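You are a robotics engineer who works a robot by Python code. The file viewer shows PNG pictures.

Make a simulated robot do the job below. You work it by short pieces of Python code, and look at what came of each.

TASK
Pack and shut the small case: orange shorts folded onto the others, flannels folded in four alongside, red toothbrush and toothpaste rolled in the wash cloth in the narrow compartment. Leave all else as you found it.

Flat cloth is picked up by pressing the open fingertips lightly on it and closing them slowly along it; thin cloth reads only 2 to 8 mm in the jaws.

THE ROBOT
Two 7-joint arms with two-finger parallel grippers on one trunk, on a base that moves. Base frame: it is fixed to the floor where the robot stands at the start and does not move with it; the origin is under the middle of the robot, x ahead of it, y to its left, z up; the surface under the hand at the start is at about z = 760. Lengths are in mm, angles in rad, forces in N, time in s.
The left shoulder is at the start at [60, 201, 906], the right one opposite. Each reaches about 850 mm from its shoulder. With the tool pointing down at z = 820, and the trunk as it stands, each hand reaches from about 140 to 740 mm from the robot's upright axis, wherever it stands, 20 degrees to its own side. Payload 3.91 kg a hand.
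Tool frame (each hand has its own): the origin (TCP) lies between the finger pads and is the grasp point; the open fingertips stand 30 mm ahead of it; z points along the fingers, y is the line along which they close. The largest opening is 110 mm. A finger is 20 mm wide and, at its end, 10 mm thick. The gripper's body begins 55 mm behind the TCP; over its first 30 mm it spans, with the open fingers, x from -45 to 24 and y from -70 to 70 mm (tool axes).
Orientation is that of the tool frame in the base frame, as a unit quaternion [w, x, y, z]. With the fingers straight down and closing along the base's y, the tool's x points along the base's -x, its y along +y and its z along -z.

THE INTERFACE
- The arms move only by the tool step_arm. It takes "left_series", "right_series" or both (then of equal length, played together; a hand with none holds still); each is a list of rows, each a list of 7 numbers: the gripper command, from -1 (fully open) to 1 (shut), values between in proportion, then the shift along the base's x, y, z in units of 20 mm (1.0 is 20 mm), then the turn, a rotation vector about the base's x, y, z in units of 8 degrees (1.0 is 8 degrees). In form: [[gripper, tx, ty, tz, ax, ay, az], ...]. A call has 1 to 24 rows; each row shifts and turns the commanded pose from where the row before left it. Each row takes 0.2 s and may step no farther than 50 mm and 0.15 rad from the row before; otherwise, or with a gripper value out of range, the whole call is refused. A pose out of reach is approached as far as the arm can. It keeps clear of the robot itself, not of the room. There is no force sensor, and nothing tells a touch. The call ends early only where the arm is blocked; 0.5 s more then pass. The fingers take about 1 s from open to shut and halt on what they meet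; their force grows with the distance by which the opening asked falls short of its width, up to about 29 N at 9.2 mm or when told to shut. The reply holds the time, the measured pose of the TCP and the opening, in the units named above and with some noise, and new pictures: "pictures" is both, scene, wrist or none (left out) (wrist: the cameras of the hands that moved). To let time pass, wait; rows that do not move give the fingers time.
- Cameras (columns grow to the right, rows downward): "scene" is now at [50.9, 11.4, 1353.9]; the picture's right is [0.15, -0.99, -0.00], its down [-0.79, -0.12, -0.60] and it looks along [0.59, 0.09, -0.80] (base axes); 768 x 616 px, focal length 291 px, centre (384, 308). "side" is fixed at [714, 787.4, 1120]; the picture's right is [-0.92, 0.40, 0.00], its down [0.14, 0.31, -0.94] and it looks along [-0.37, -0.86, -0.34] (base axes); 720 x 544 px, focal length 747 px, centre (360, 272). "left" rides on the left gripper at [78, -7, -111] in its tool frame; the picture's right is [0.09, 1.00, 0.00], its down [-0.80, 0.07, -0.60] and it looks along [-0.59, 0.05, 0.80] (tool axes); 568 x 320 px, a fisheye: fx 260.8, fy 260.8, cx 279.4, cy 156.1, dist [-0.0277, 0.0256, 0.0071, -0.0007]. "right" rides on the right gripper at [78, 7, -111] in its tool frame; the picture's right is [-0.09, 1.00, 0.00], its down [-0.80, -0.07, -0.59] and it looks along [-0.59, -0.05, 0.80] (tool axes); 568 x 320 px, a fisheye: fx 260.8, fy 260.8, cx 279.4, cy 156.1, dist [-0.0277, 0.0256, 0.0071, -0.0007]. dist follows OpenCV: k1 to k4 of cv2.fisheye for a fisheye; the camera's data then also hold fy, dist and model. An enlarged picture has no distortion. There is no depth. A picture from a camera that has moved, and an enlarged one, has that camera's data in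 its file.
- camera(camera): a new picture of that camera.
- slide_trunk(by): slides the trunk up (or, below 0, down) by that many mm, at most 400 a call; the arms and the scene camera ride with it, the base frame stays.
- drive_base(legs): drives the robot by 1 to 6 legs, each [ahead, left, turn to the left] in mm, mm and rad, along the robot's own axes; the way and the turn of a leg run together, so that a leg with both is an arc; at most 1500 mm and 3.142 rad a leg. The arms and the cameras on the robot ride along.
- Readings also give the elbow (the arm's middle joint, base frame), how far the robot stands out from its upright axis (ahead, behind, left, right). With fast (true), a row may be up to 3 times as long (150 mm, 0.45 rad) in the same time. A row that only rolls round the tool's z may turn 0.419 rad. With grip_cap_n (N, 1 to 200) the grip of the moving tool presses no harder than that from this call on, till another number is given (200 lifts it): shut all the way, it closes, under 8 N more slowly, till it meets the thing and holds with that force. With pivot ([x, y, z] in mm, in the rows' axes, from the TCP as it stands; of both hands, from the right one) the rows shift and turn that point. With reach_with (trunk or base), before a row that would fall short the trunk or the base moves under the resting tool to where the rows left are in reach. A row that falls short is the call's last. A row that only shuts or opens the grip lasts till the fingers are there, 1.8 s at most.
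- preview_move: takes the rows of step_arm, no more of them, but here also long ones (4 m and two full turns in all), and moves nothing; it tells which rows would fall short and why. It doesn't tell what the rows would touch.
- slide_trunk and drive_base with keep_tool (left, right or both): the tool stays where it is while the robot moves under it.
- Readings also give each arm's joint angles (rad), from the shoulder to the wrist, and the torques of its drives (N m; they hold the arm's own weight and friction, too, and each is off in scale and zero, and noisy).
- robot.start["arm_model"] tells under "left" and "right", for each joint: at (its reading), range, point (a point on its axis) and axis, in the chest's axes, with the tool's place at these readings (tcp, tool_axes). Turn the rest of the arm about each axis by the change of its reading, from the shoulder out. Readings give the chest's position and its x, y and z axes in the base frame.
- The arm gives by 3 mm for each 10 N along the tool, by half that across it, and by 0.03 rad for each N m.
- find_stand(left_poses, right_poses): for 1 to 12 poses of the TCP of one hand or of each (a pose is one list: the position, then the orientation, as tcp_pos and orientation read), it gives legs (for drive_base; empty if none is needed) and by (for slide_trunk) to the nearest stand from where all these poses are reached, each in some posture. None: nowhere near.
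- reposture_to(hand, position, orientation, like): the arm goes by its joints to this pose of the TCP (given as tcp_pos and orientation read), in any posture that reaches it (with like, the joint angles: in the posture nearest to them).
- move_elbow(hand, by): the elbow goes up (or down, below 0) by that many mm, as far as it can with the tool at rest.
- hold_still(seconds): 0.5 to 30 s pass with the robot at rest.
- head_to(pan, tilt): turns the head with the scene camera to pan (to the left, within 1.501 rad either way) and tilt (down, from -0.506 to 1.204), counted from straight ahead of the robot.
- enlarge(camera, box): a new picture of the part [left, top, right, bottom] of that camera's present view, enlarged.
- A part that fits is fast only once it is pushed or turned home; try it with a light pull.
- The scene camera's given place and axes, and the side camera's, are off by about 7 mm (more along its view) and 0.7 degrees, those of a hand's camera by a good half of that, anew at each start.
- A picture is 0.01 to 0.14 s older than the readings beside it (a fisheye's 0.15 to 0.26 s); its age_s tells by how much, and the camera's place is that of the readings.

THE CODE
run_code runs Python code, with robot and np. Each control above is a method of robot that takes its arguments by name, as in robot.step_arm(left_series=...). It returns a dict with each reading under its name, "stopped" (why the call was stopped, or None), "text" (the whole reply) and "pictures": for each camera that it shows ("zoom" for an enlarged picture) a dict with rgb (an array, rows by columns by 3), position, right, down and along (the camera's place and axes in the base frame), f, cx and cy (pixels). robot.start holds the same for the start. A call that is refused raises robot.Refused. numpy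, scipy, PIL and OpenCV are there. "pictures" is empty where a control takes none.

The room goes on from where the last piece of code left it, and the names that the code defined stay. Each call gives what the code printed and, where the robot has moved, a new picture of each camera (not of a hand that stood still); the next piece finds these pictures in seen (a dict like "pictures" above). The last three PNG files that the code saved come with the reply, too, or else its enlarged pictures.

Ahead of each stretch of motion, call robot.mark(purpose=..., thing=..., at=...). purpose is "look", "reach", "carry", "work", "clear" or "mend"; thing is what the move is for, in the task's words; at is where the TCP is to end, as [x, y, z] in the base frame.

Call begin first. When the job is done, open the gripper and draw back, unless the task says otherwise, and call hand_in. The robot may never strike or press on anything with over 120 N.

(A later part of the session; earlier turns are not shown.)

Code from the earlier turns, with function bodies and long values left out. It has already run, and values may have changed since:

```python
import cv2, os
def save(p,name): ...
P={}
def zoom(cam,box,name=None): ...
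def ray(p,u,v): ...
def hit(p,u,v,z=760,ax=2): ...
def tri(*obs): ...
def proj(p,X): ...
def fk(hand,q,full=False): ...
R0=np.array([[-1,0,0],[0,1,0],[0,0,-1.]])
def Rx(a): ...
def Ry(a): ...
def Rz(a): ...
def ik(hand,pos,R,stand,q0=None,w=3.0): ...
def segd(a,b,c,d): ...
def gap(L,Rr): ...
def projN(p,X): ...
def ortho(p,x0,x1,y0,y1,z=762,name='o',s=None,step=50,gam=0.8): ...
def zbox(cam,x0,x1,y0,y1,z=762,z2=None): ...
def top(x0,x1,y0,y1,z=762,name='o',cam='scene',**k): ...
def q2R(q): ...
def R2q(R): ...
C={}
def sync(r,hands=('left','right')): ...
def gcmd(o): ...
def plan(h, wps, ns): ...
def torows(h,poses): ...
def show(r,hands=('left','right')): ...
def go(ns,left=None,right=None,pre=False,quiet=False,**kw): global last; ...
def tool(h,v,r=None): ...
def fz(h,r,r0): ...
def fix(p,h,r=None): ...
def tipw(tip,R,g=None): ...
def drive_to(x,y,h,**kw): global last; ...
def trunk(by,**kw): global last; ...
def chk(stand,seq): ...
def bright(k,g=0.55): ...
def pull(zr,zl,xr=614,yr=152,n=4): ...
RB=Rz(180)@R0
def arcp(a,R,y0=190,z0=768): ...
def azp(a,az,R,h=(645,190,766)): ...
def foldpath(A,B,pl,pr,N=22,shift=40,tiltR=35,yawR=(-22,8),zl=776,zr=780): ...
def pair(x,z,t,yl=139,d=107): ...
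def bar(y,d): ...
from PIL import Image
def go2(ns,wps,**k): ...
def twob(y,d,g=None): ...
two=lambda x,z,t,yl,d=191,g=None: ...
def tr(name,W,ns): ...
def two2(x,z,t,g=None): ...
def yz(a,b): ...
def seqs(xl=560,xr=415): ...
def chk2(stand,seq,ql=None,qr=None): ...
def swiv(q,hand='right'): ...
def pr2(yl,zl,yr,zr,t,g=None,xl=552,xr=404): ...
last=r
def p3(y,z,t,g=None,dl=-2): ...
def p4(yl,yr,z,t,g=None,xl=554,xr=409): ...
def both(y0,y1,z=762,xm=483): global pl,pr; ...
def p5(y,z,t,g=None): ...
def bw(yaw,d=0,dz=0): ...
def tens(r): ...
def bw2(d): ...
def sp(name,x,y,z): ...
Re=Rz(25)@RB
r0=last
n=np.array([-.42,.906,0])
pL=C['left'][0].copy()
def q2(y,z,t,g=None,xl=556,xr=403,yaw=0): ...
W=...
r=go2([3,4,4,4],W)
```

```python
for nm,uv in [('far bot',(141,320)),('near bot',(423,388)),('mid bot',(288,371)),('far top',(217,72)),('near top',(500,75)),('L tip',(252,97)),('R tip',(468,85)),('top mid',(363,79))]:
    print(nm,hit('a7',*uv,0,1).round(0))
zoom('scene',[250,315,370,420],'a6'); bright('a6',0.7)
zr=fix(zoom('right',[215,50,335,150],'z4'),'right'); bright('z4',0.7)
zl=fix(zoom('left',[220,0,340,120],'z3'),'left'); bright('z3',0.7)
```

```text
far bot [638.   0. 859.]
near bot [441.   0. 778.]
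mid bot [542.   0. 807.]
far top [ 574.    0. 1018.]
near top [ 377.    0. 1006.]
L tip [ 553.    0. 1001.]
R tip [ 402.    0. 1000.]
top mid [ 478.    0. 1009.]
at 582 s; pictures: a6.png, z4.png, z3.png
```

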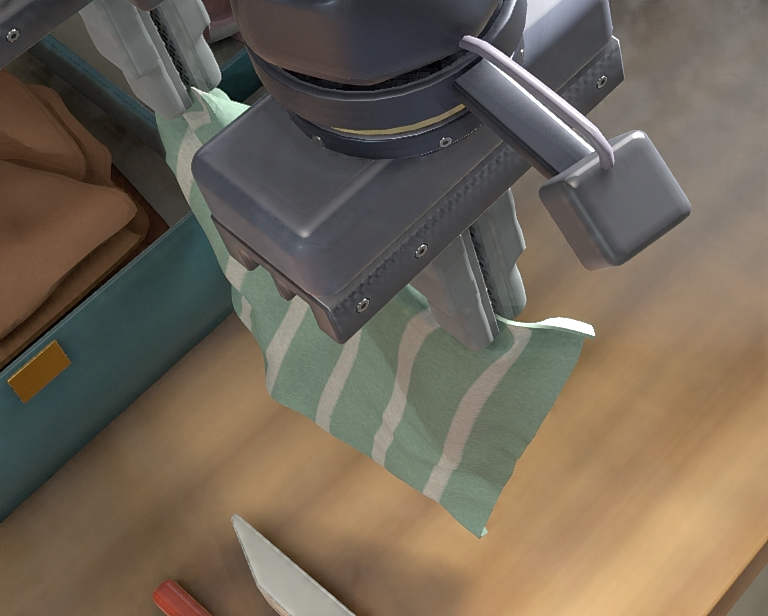

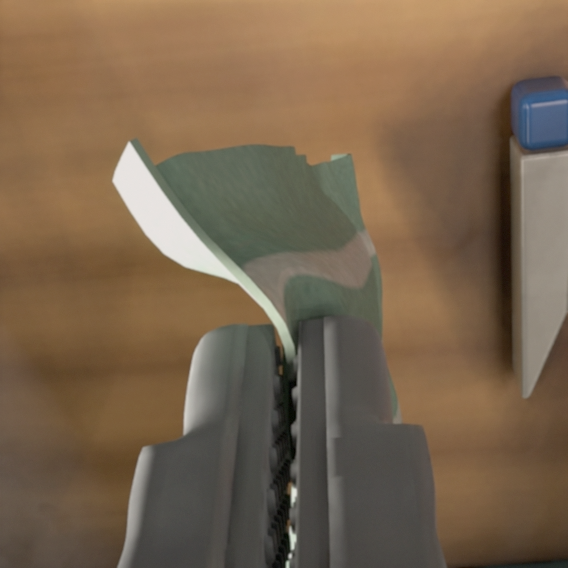

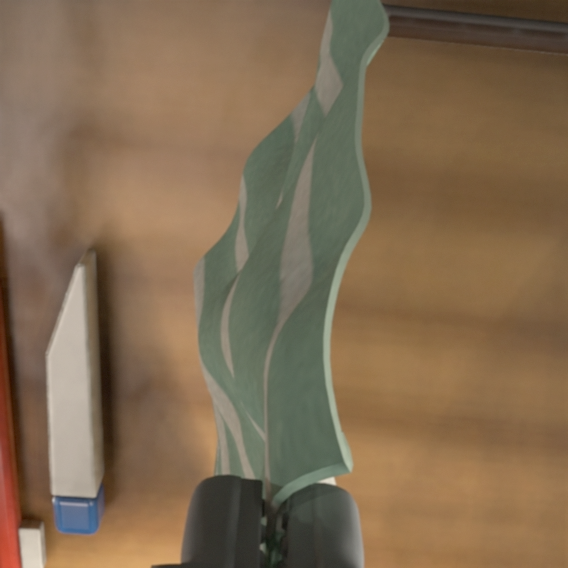

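```python
zoom('side',[170,200,270,300],'a7'); bright('a7',0.7)
zl=fix(zoom('left',[240,0,340,60],'z3'),'left'); bright('z3',0.7)
zr=fix(zoom('right',[190,130,380,220],'z4'),'right'); bright('z4',0.7)
print(fz('left',last,r0))
```

```text
[ 14.1  -2.2 -18.5]
at 582 s; pictures: a7.png, z3.png, z4.png
```

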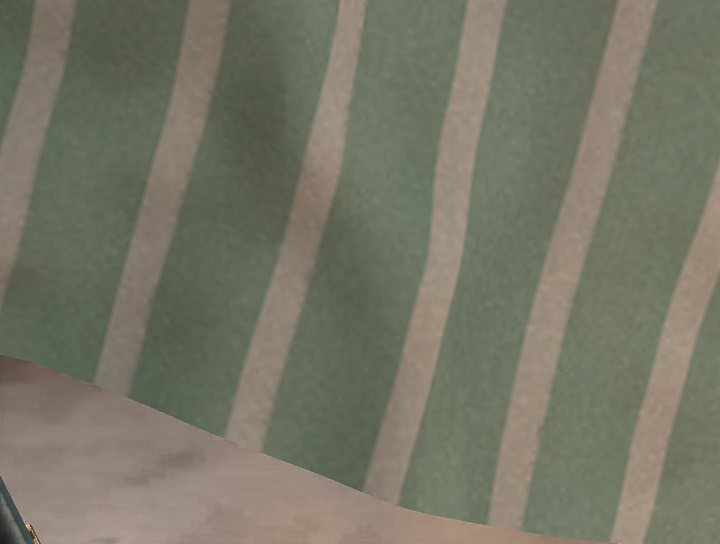

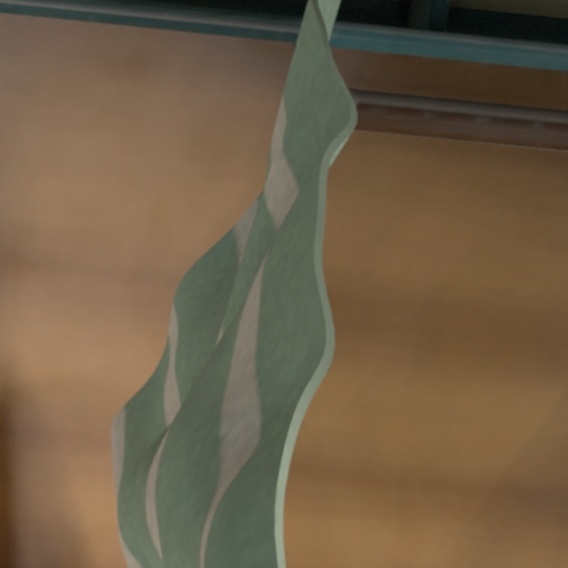

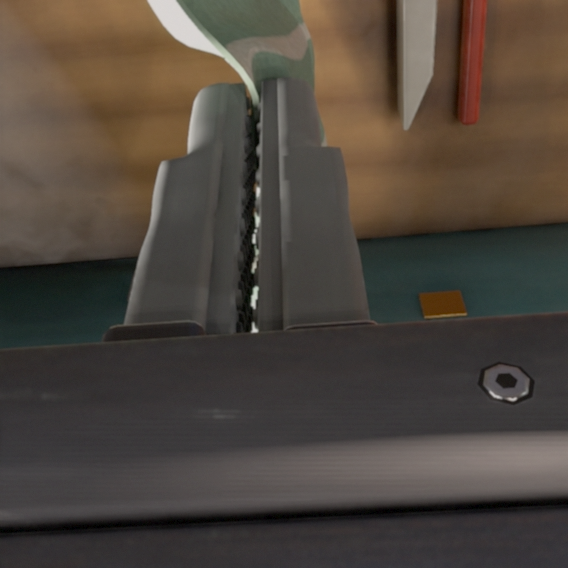

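```python
zoom('side',[105,215,195,290],'a7'); bright('a7',0.6)
zoom('scene',[235,305,305,375],'a6'); bright('a6',0.6)
zoom('side',[130,60,410,400],'a8')
```

```text
at 582 s; pictures: a7.png, a6.png, a8.png
```

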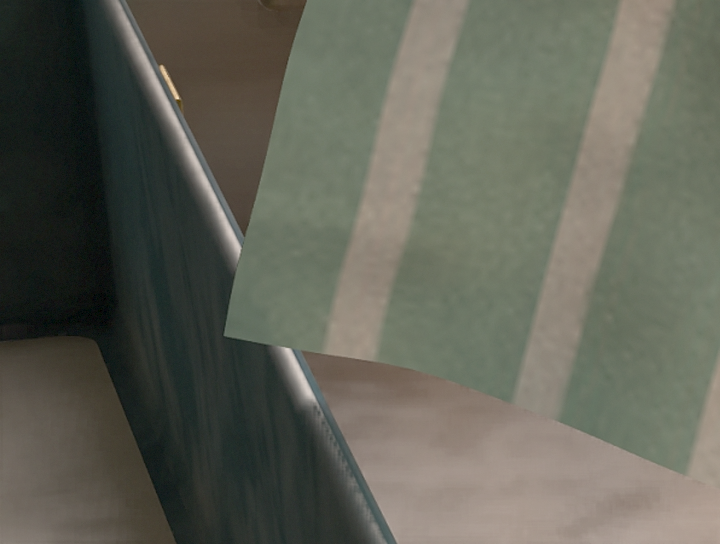

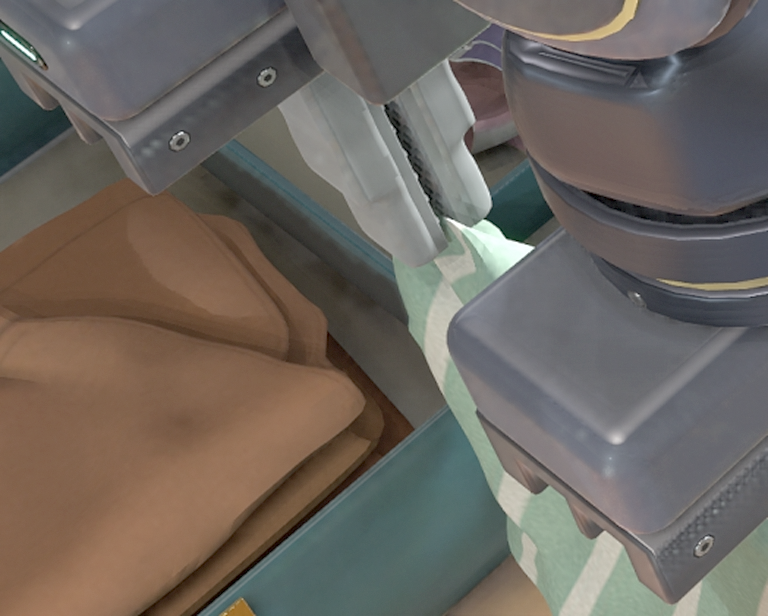

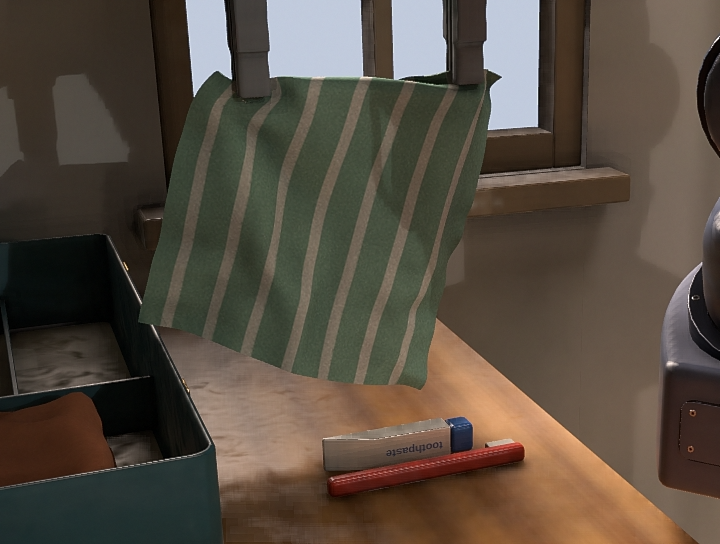

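```python
zoom('side',[150,85,270,175],'a7'); bright('a7',0.6)
zoom('side',[255,85,375,175],'a8'); bright('a8',0.6)
zl=fix(zoom('left',[245,60,315,130],'z3'),'left'); bright('z3',0.7)
print(list(P.keys()))
```

```text
['s0', 'side0', 'l0', 'r0', 's1', 'z1', 'z2', 'z3', 'z4', 'z5', 'z6', 'z7', 's2', 'o1', 'o2', 'z8', 'z9', 'z10', 'z11', 'zl', 'zr', 'za', 'zb', 'o3', 'z12', 'scene', 'side', 'left', 'right', 'zold', 'a1', 'a2', 'a5', 'a6', 'a7', 'a8']
at 582 s; pictures: a7.png, a8.png, z3.png
```

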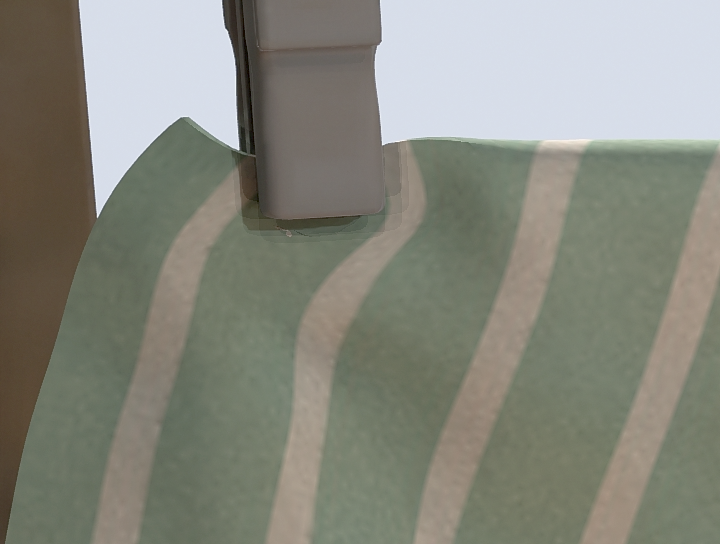

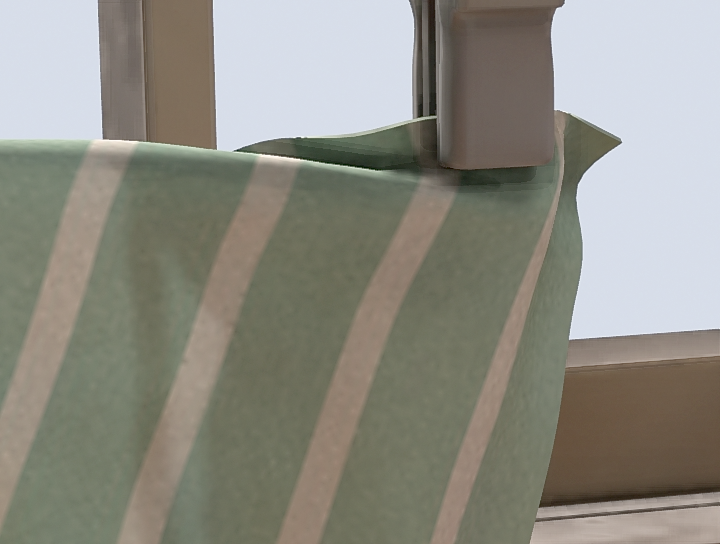

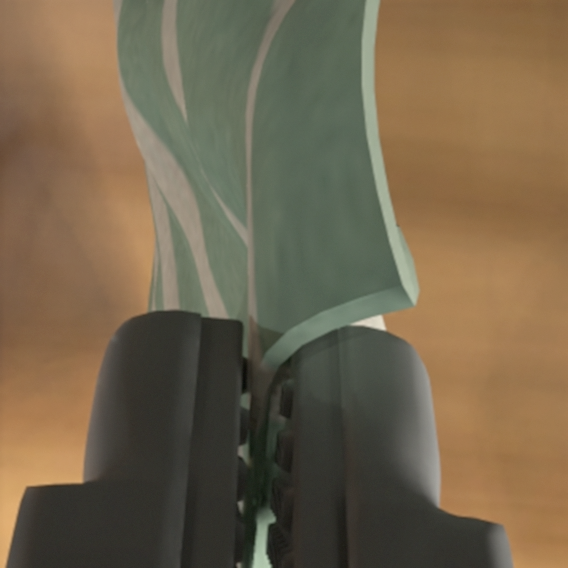

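```python
robot.mark(purpose='mend',thing='wash cloth',at=[545,-105,895])
W=[(tipw((545,3,995),RB),tipw((404,3,1030),R0)),
   (tipw((545,2,942),Rz(3)@RB),tipw((405,2,997),R0)),
   (tipw((545,-40,905),Rx(-5)@Rz(8)@RB),tipw((405,-50,955),R0)),
   (tipw((545,-100,868),Rx(-12)@Rz(14)@RB),tipw((405,-130,905),R0))]
go2([3,3,3,4],W,pre=True)
r=go2([3,3,3,4],W); print(r['stands out'])
zoom('side',[130,120,380,370],'a7'); bright('a7',0.7)
zl=fix(zoom('left',[170,0,390,170],'z3'),'left'); bright('z3',0.7)
zoom('scene',[290,315,410,411],'z1'); bright('z1',0.8)
```

```text
left max step 21.0 mm 0.041 rad
right max step 25.7 mm 0.000 rad
every row is in reach
left at [545.0, -94.5, 897.4] err [ 0.  -0.7  0.1] rot [ 0.2  0.3 -0.1] open 2.4 
   q [-0.038, 0.625, 0.098, 1.787, -0.476, 0.649, -1.566] tau [-3.96, -12.87, 2.16, -4.87, 0.05, -0.31, -0.08] el [501.9, 180.0, 1303.7]
right at [402.1, -132.6, 936.0] err [-2.9 -2.6  1. ] rot [0.  0.  0.2] open 1.8 
   q [-0.314, 0.775, 0.353, 1.656, -0.627, 1.051, 0.12] tau [-4.83, -13.29, 2.96, -4.59, -0.02, 0.11, -0.05] el [130.1, -163.5, 1296.8]
t 584.9 stopped None base [112.2, 194.7, -0.878] chest z 1044.2
[549.0, 287.0, 357.0, 290.0]
at 585 s; pictures: scene, right, left, side, a7.png, z3.png, z1.png
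```

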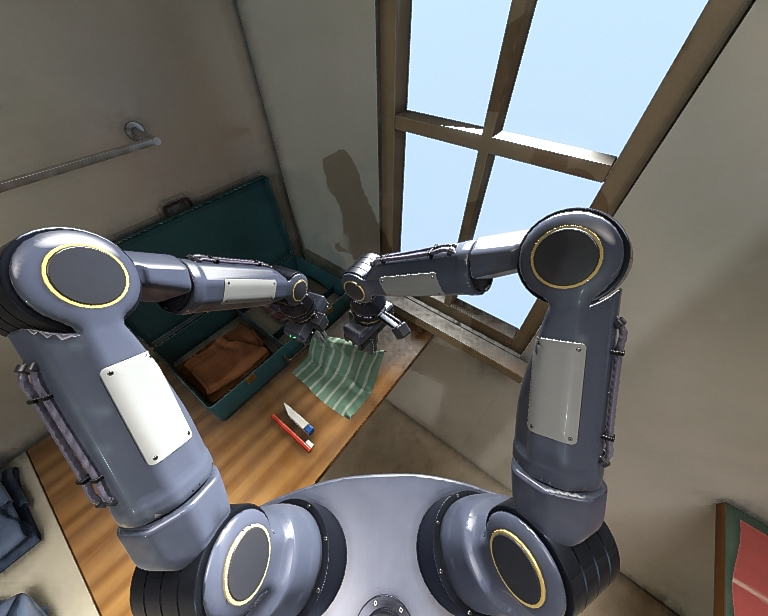

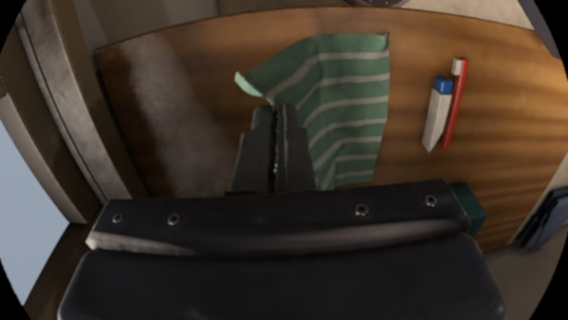

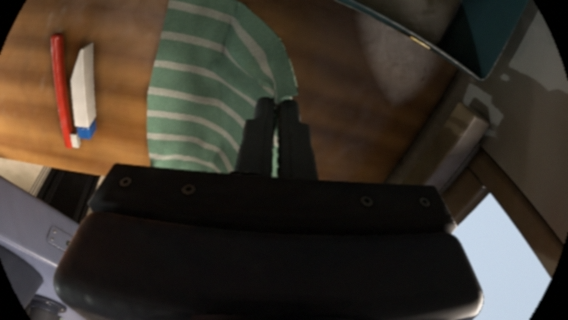

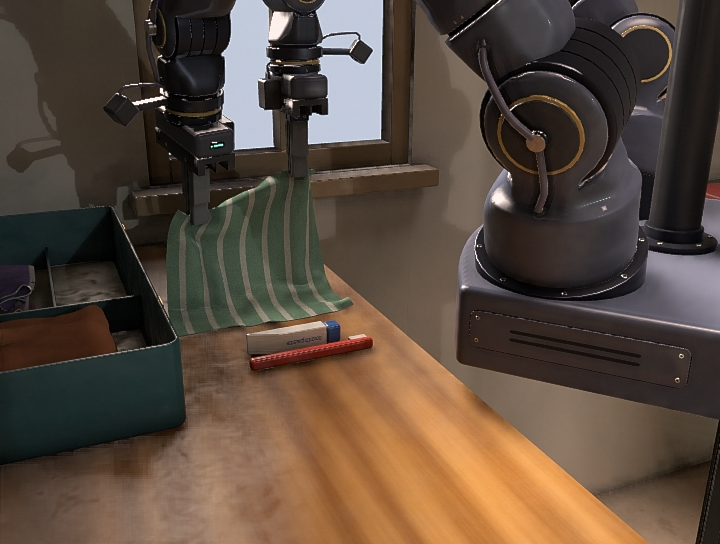

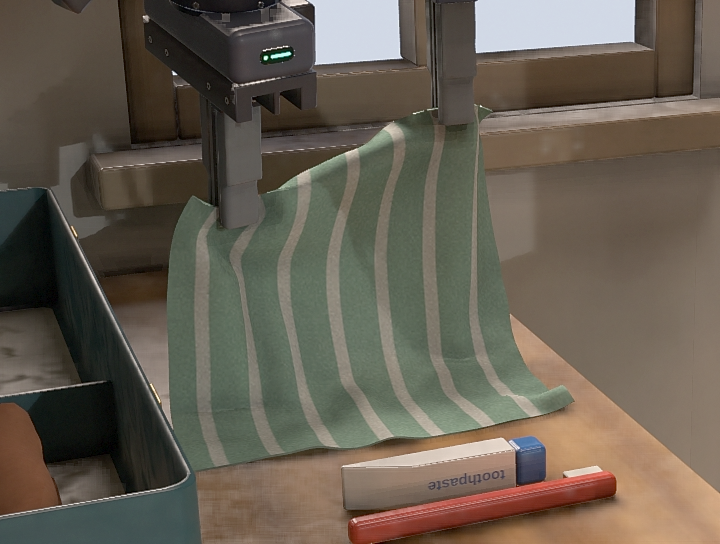

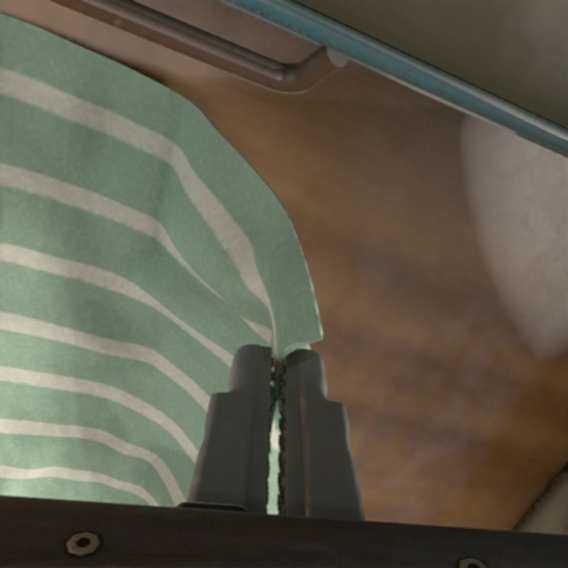

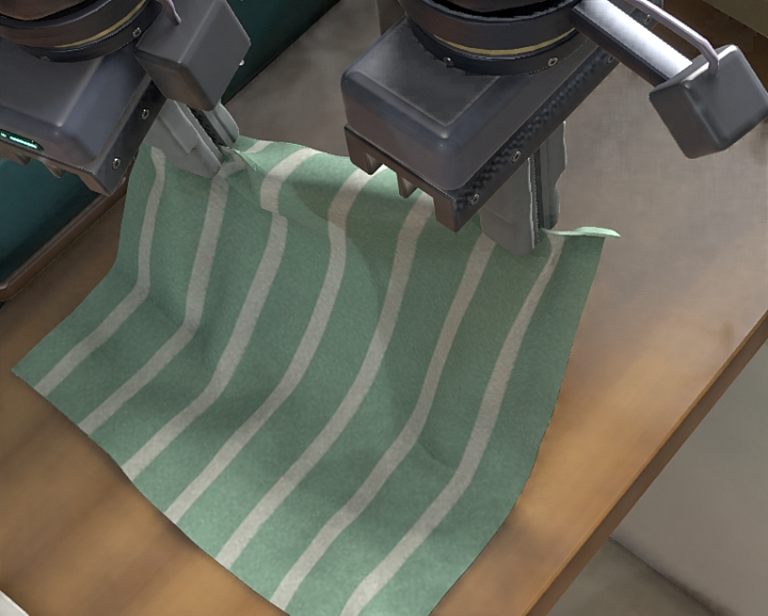

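```python
ims=[]
for k in ['s0','s1','s2','z5','z6','z7','z8','z9','z10','z11','z12','zold']:
    im=Image.fromarray(P[k]['rgb']).convert('RGB'); im.thumbnail((380,300)); c=Image.new('RGB',(380,300)); c.paste(im); a=np.array(c); cv2.putText(a,k,(5,20),0,.7,(0,255,255),2); ims.append(a)
Image.fromarray(np.vstack([np.hstack(ims[i:i+4]) for i in (0,4,8)])).save('b0.png')
zl=fix(zoom('left',[255,70,315,125],'z3'),'left'); bright('z3',0.7)
zoom('scene',[312,328,348,357],'z2'); bright('z2',0.9)
print('far-left',hit('z1',12,372,761),'far bend',hit('z1',110,270,763))
```

```text
far-left [596.4 -15.1 761. ] far bend [599.4 -76.4 763. ]
at 585 s; pictures: b0.png, z3.png, z2.png
```

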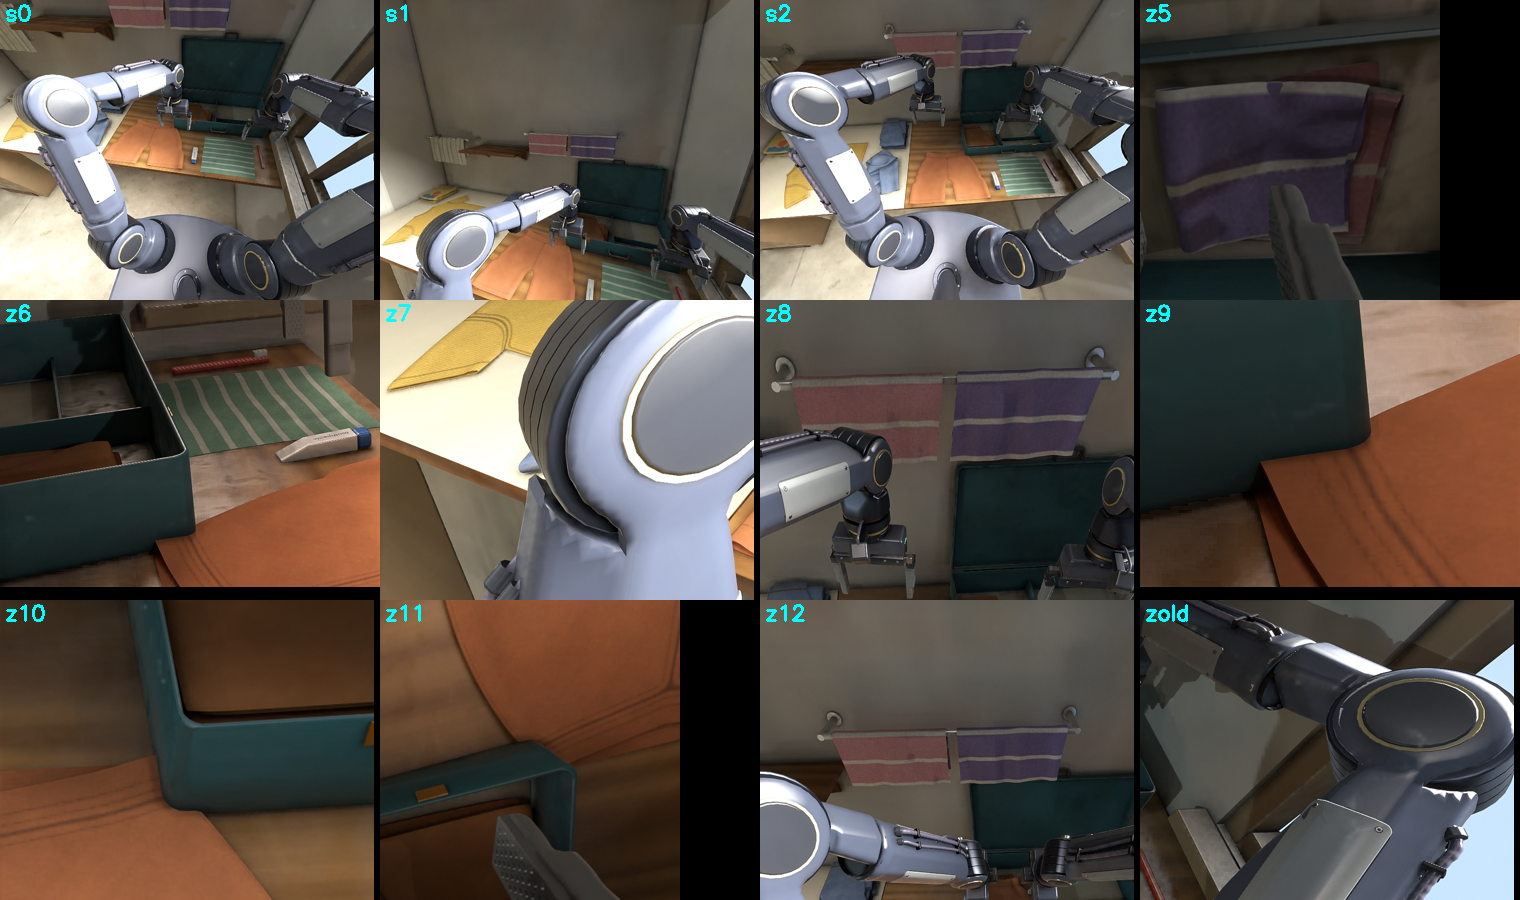

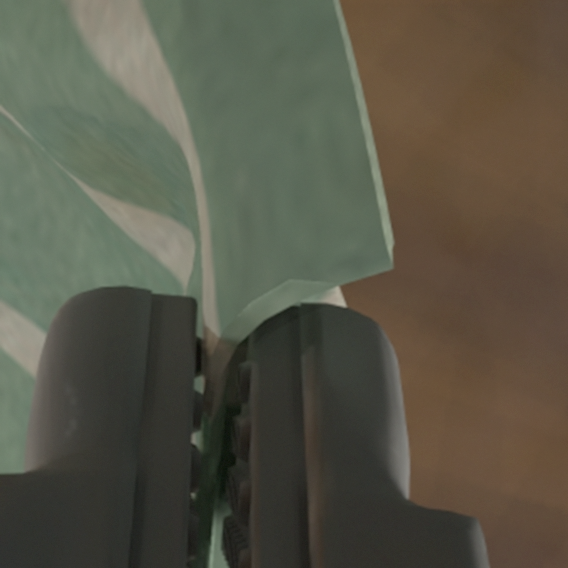

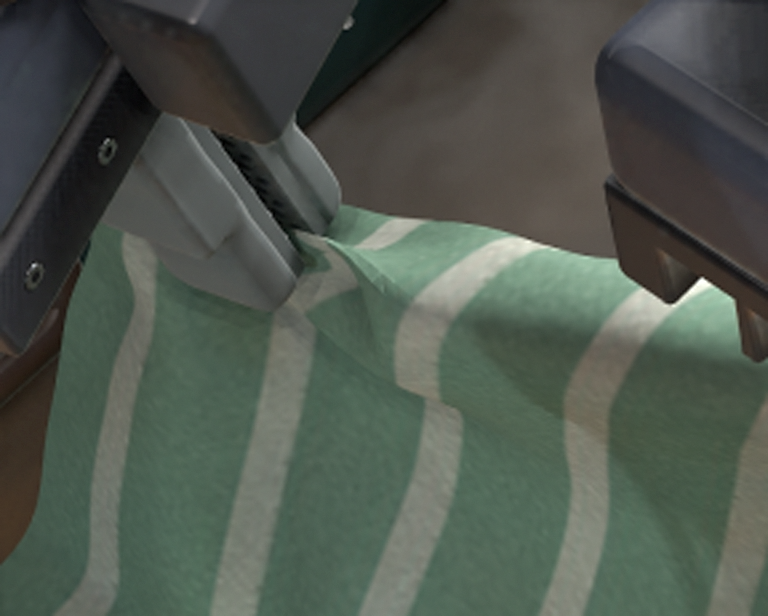

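```python
robot.mark(purpose='mend',thing='wash cloth',at=[545,-125,865])
W=[(tipw((545,-140,840),Rx(-35)@Rz(12)@RB),tipw((405,-195,850),Rx(5)@R0))]
go2([5],W,pre=True)
r=go2([5],W); print(r['stands out'])
zl=fix(zoom('left',[190,10,390,170],'z3'),'left'); bright('z3',0.7)
zoom('scene',[300,315,410,403],'z1'); bright('z1',0.8)
zr=fix(zoom('right',[170,50,390,200],'z4'),'right'); bright('z4',0.7)
```

```text
left max step 8.8 mm 0.081 rad
right max step 17.4 mm 0.017 rad
every row is in reach
left at [544.7, -123.0, 865.7] err [-0.3 -0.2  1.1] rot [-0.1  0.3  0.1] open 2.4 
   q [0.166, 0.693, 0.192, 1.944, -0.518, 0.068, -1.672] tau [-4.66, -12.73, 2.47, -3.97, -0.01, -0.73, -0.02] el [538.4, 189.1, 1277.1]
right at [403.8, -199.1, 880.6] err [-1.2 -1.5  0.7] rot [-0.1  0.1  0. ] open 1.8 
   q [-0.14, 0.904, 0.333, 1.536, -0.611, 1.011, -0.082] tau [-5.43, -15.2, 2.88, -3.43, -0.05, 0.09, -0.03] el [139.2, -208.4, 1251.7]
t 586.5 stopped None base [112.2, 194.7, -0.878] chest z 1044.9
[556.0, 287.0, 395.0, 309.0]
at 587 s; pictures: scene, right, left, side, z3.png, z1.png, z4.png
```

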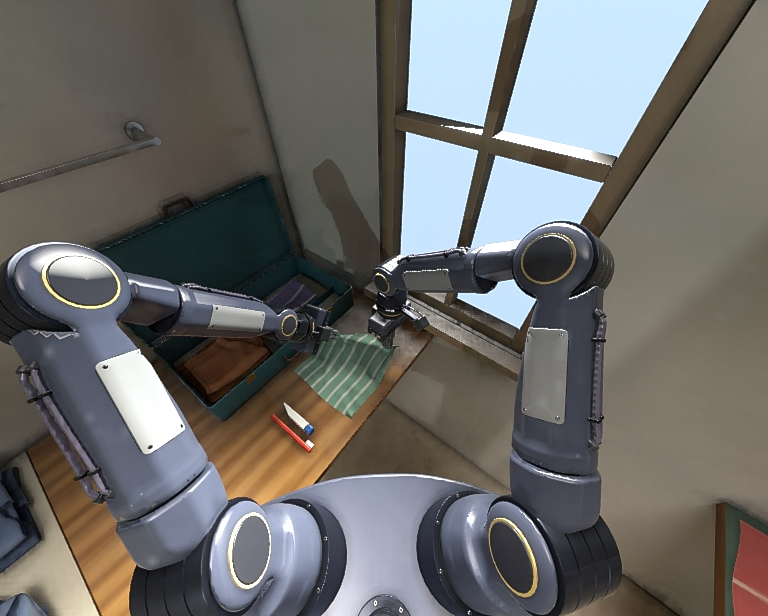

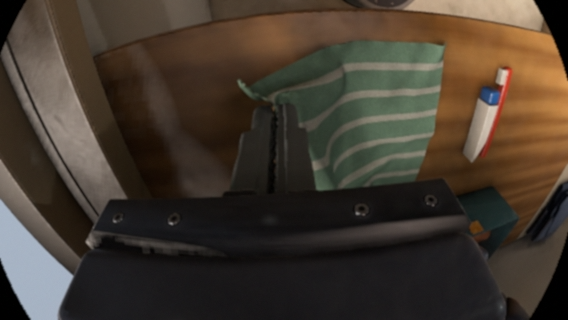

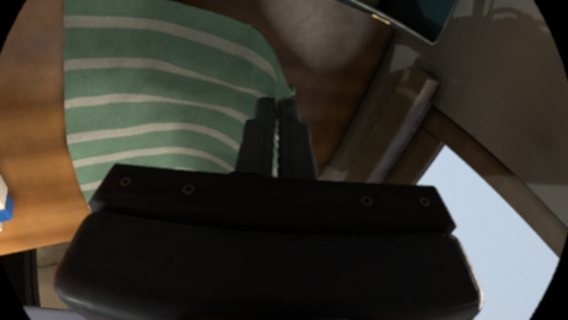

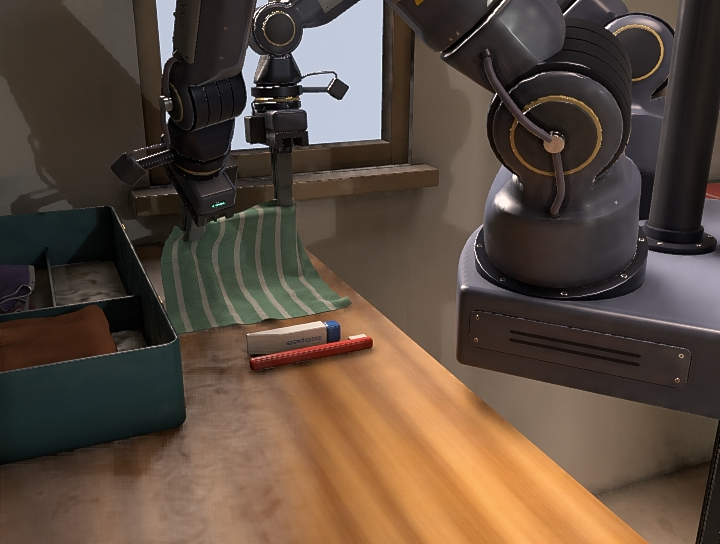

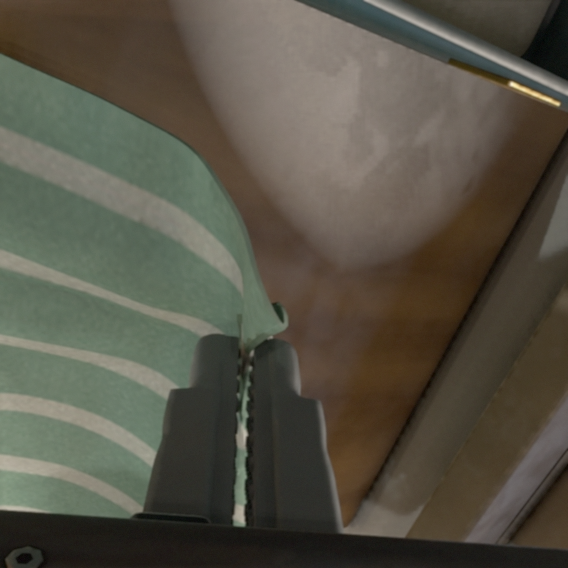

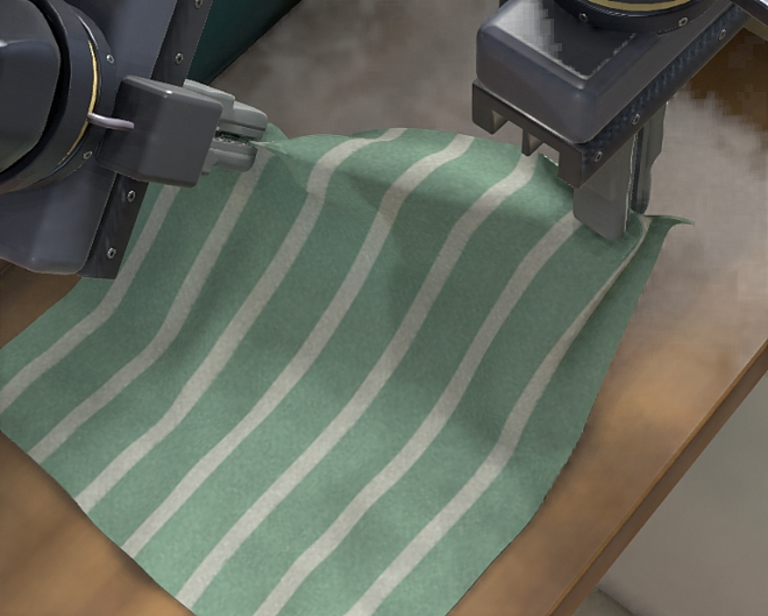

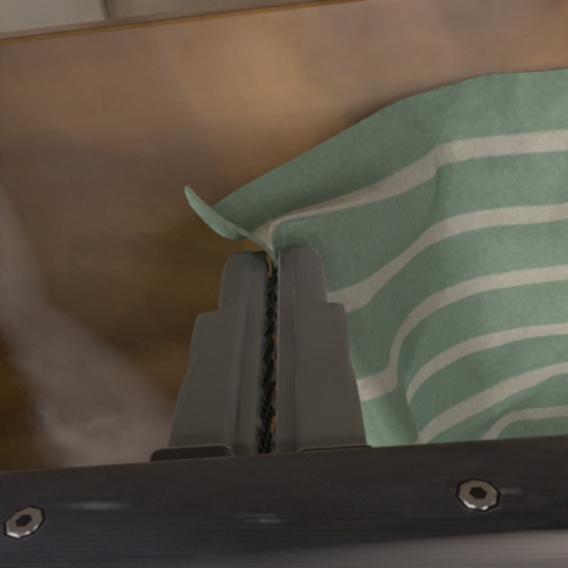

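```python
robot.mark(purpose='mend',thing='wash cloth',at=[540,-130,880])
W=[(tipw((543,-205,908),Rx(-15)@Rz(6)@RB),tipw((403,-234,950),Rx(3)@R0)),
   (tipw((540,-262,948),RB),tipw((400,-262,1003),R0)),
   (tipw((540,-250,932),Rz(-2)@RB),tipw((400,-248,987),R0)),
   (tipw((540,-212,902),Rx(-5)@Rz(-7)@RB),tipw((400,-200,950),Rx(-4)@R0)),
   (tipw((540,-135,848),Rx(-12)@Rz(-13)@RB),tipw((400,-100,880),Rx(-12)@R0))]
go2([5,4,2,3,5],W,pre=True)
```

```text
left max step 25.2 mm 0.073 rad
right max step 27.3 mm 0.028 rad
every row is in reach
at 587 s; pictures: scene, side
```

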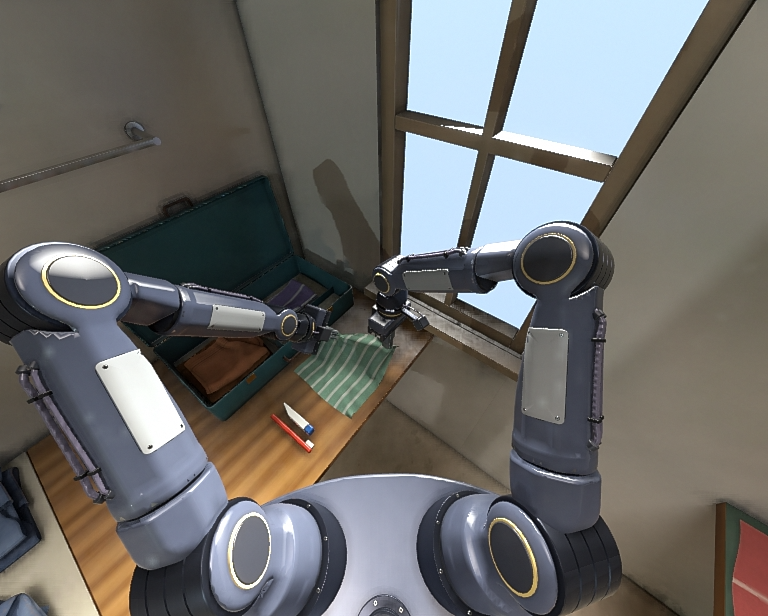

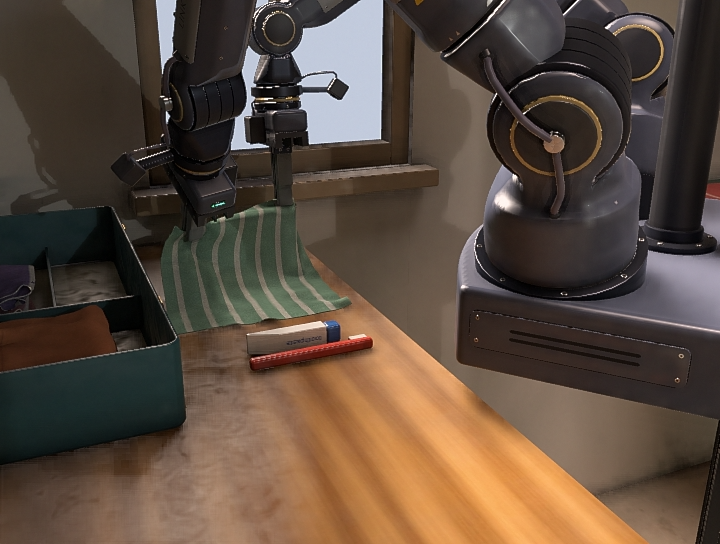

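```python
W=[(tipw((543,-205,910),Rx(-15)@Rz(6)@RB),tipw((403,-234,952),Rx(3)@R0)),
   (tipw((540,-262,952),RB),tipw((400,-262,1007),R0))]
r=go2([5,4],W,quiet=True); print(r['stands out'],r['right_elbow'])
zoom('side',[130,60,380,310],'a7'); bright('a7',0.7)
zl=fix(zoom('left',[220,0,340,120],'z3'),'left'); bright('z3',0.7)
zoom('scene',[320,275,430,363],'z1'); bright('z1',0.8)
```

```text
[691.0, 287.0, 290.0, 332.0] [97.8, -183.1, 1297.9]
at 590 s; pictures: scene, right, left, side, a7.png, z3.png, z1.png
```

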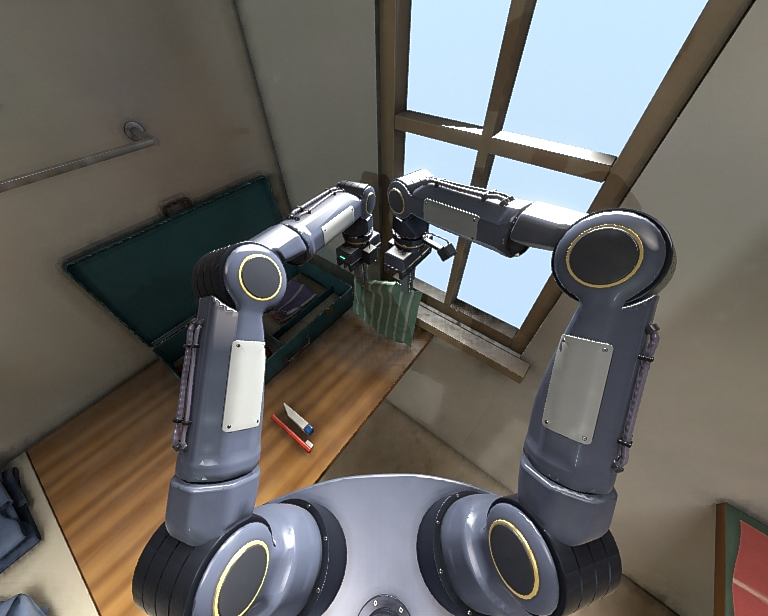

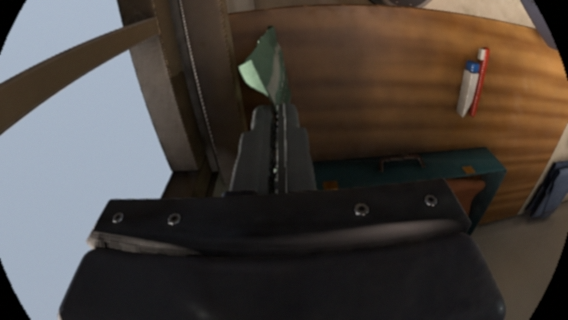

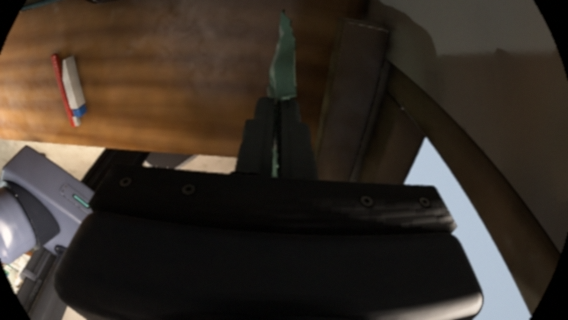

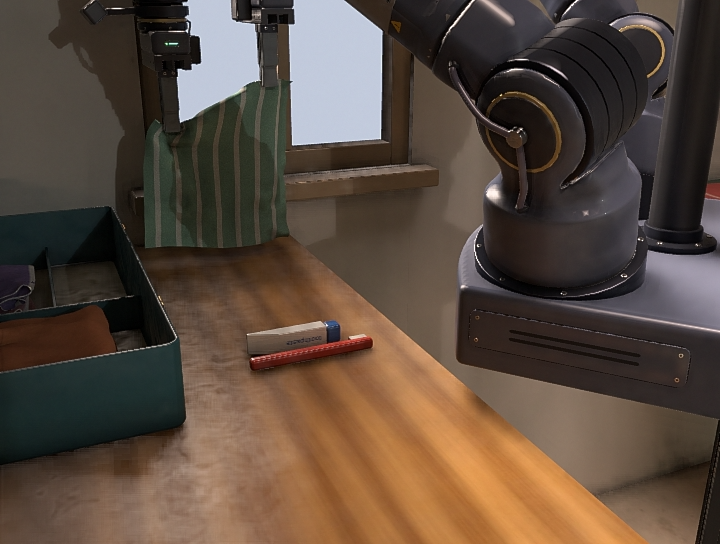

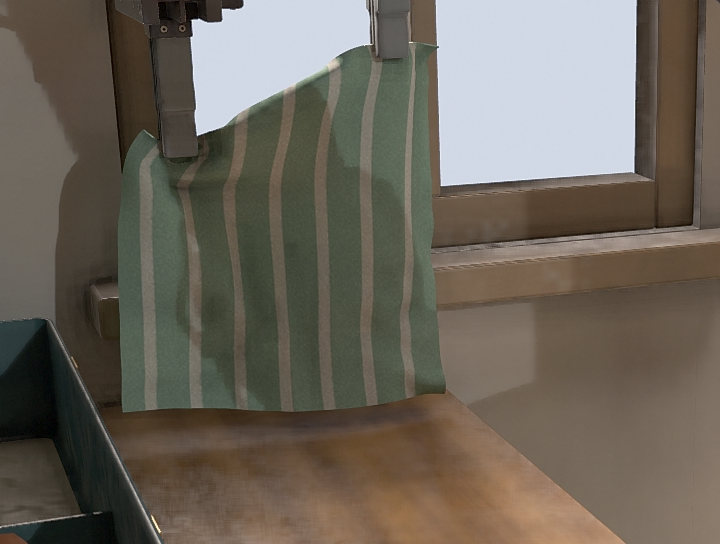

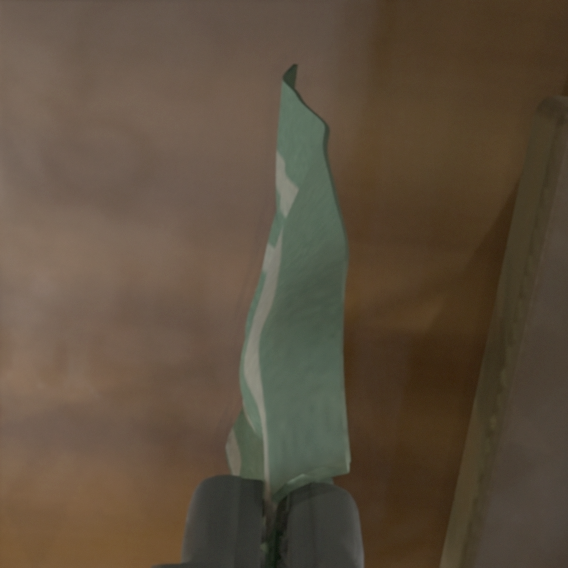

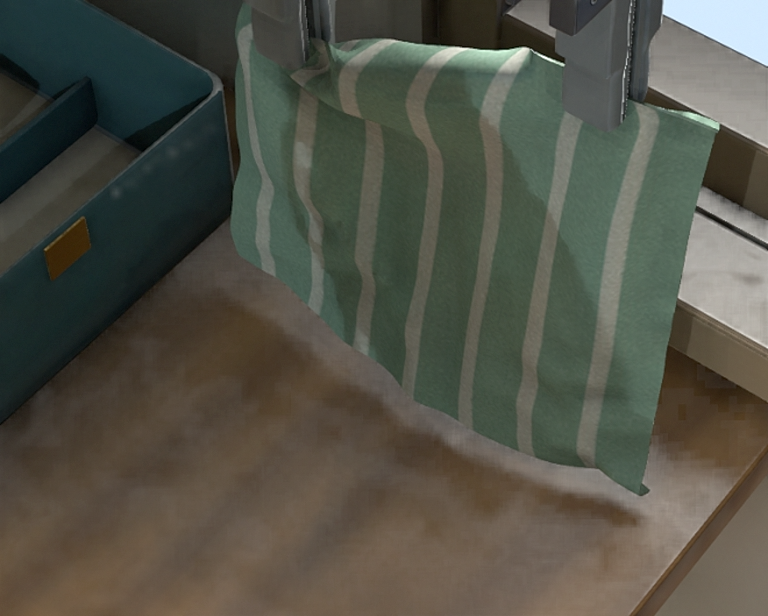

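```python
W=[(tipw((540,-252,932),Rz(-2)@RB),tipw((400,-250,987),R0)),
   (tipw((540,-212,902),Rx(-4)@Rz(-7)@RB),tipw((400,-200,950),Rx(-4)@R0)),
   (tipw((540,-150,850),Rx(-6)@Rz(-12)@RB),tipw((400,-110,880),Rx(-10)@R0)),
   (tipw((540,-106,805),Rx(-8)@Rz(-14)@RB),tipw((400,-50,815),Rx(-15)@R0))]
r=go2([2,3,4,4],W); print(r['stands out'],r['right_elbow'])
zl=fix(zoom('left',[230,10,440,180],'z3'),'left'); bright('z3',0.7)
zoom('scene',[290,315,410,411],'z1'); bright('z1',0.8)
zr=fix(zoom('right',[110,50,330,200],'z4'),'right'); bright('z4',0.7)
```

```text
left at [540.3, -102.7, 835.7] err [ 0.3 -0.9  1. ] rot [0.1 0.  0.1] open 2.4 
   q [-0.012, 0.803, 0.126, 1.738, -0.648, 0.623, -1.897] tau [-5.34, -13.8, 1.89, -4.22, -0.18, -0.45, -0.03] el [524.2, 141.3, 1267.5]
right at [399.0, -45.1, 844.8] err [-1.  -2.9  0.8] rot [0.2 0.3 0.2] open 1.8 
   q [-0.665, 0.984, 0.199, 1.822, -0.948, 0.866, 0.703] tau [-3.54, -13.78, 2.47, -2.61, 0.0, 0.2, -0.08] el [217.8, -89.8, 1275.2]
t 594.2 stopped None base [112.2, 194.7, -0.878] chest z 1044.4
[572.0, 287.0, 349.0, 298.0] [217.8, -89.8, 1275.2]
at 594 s; pictures: scene, right, left, side, z3.png, z1.png, z4.png
```

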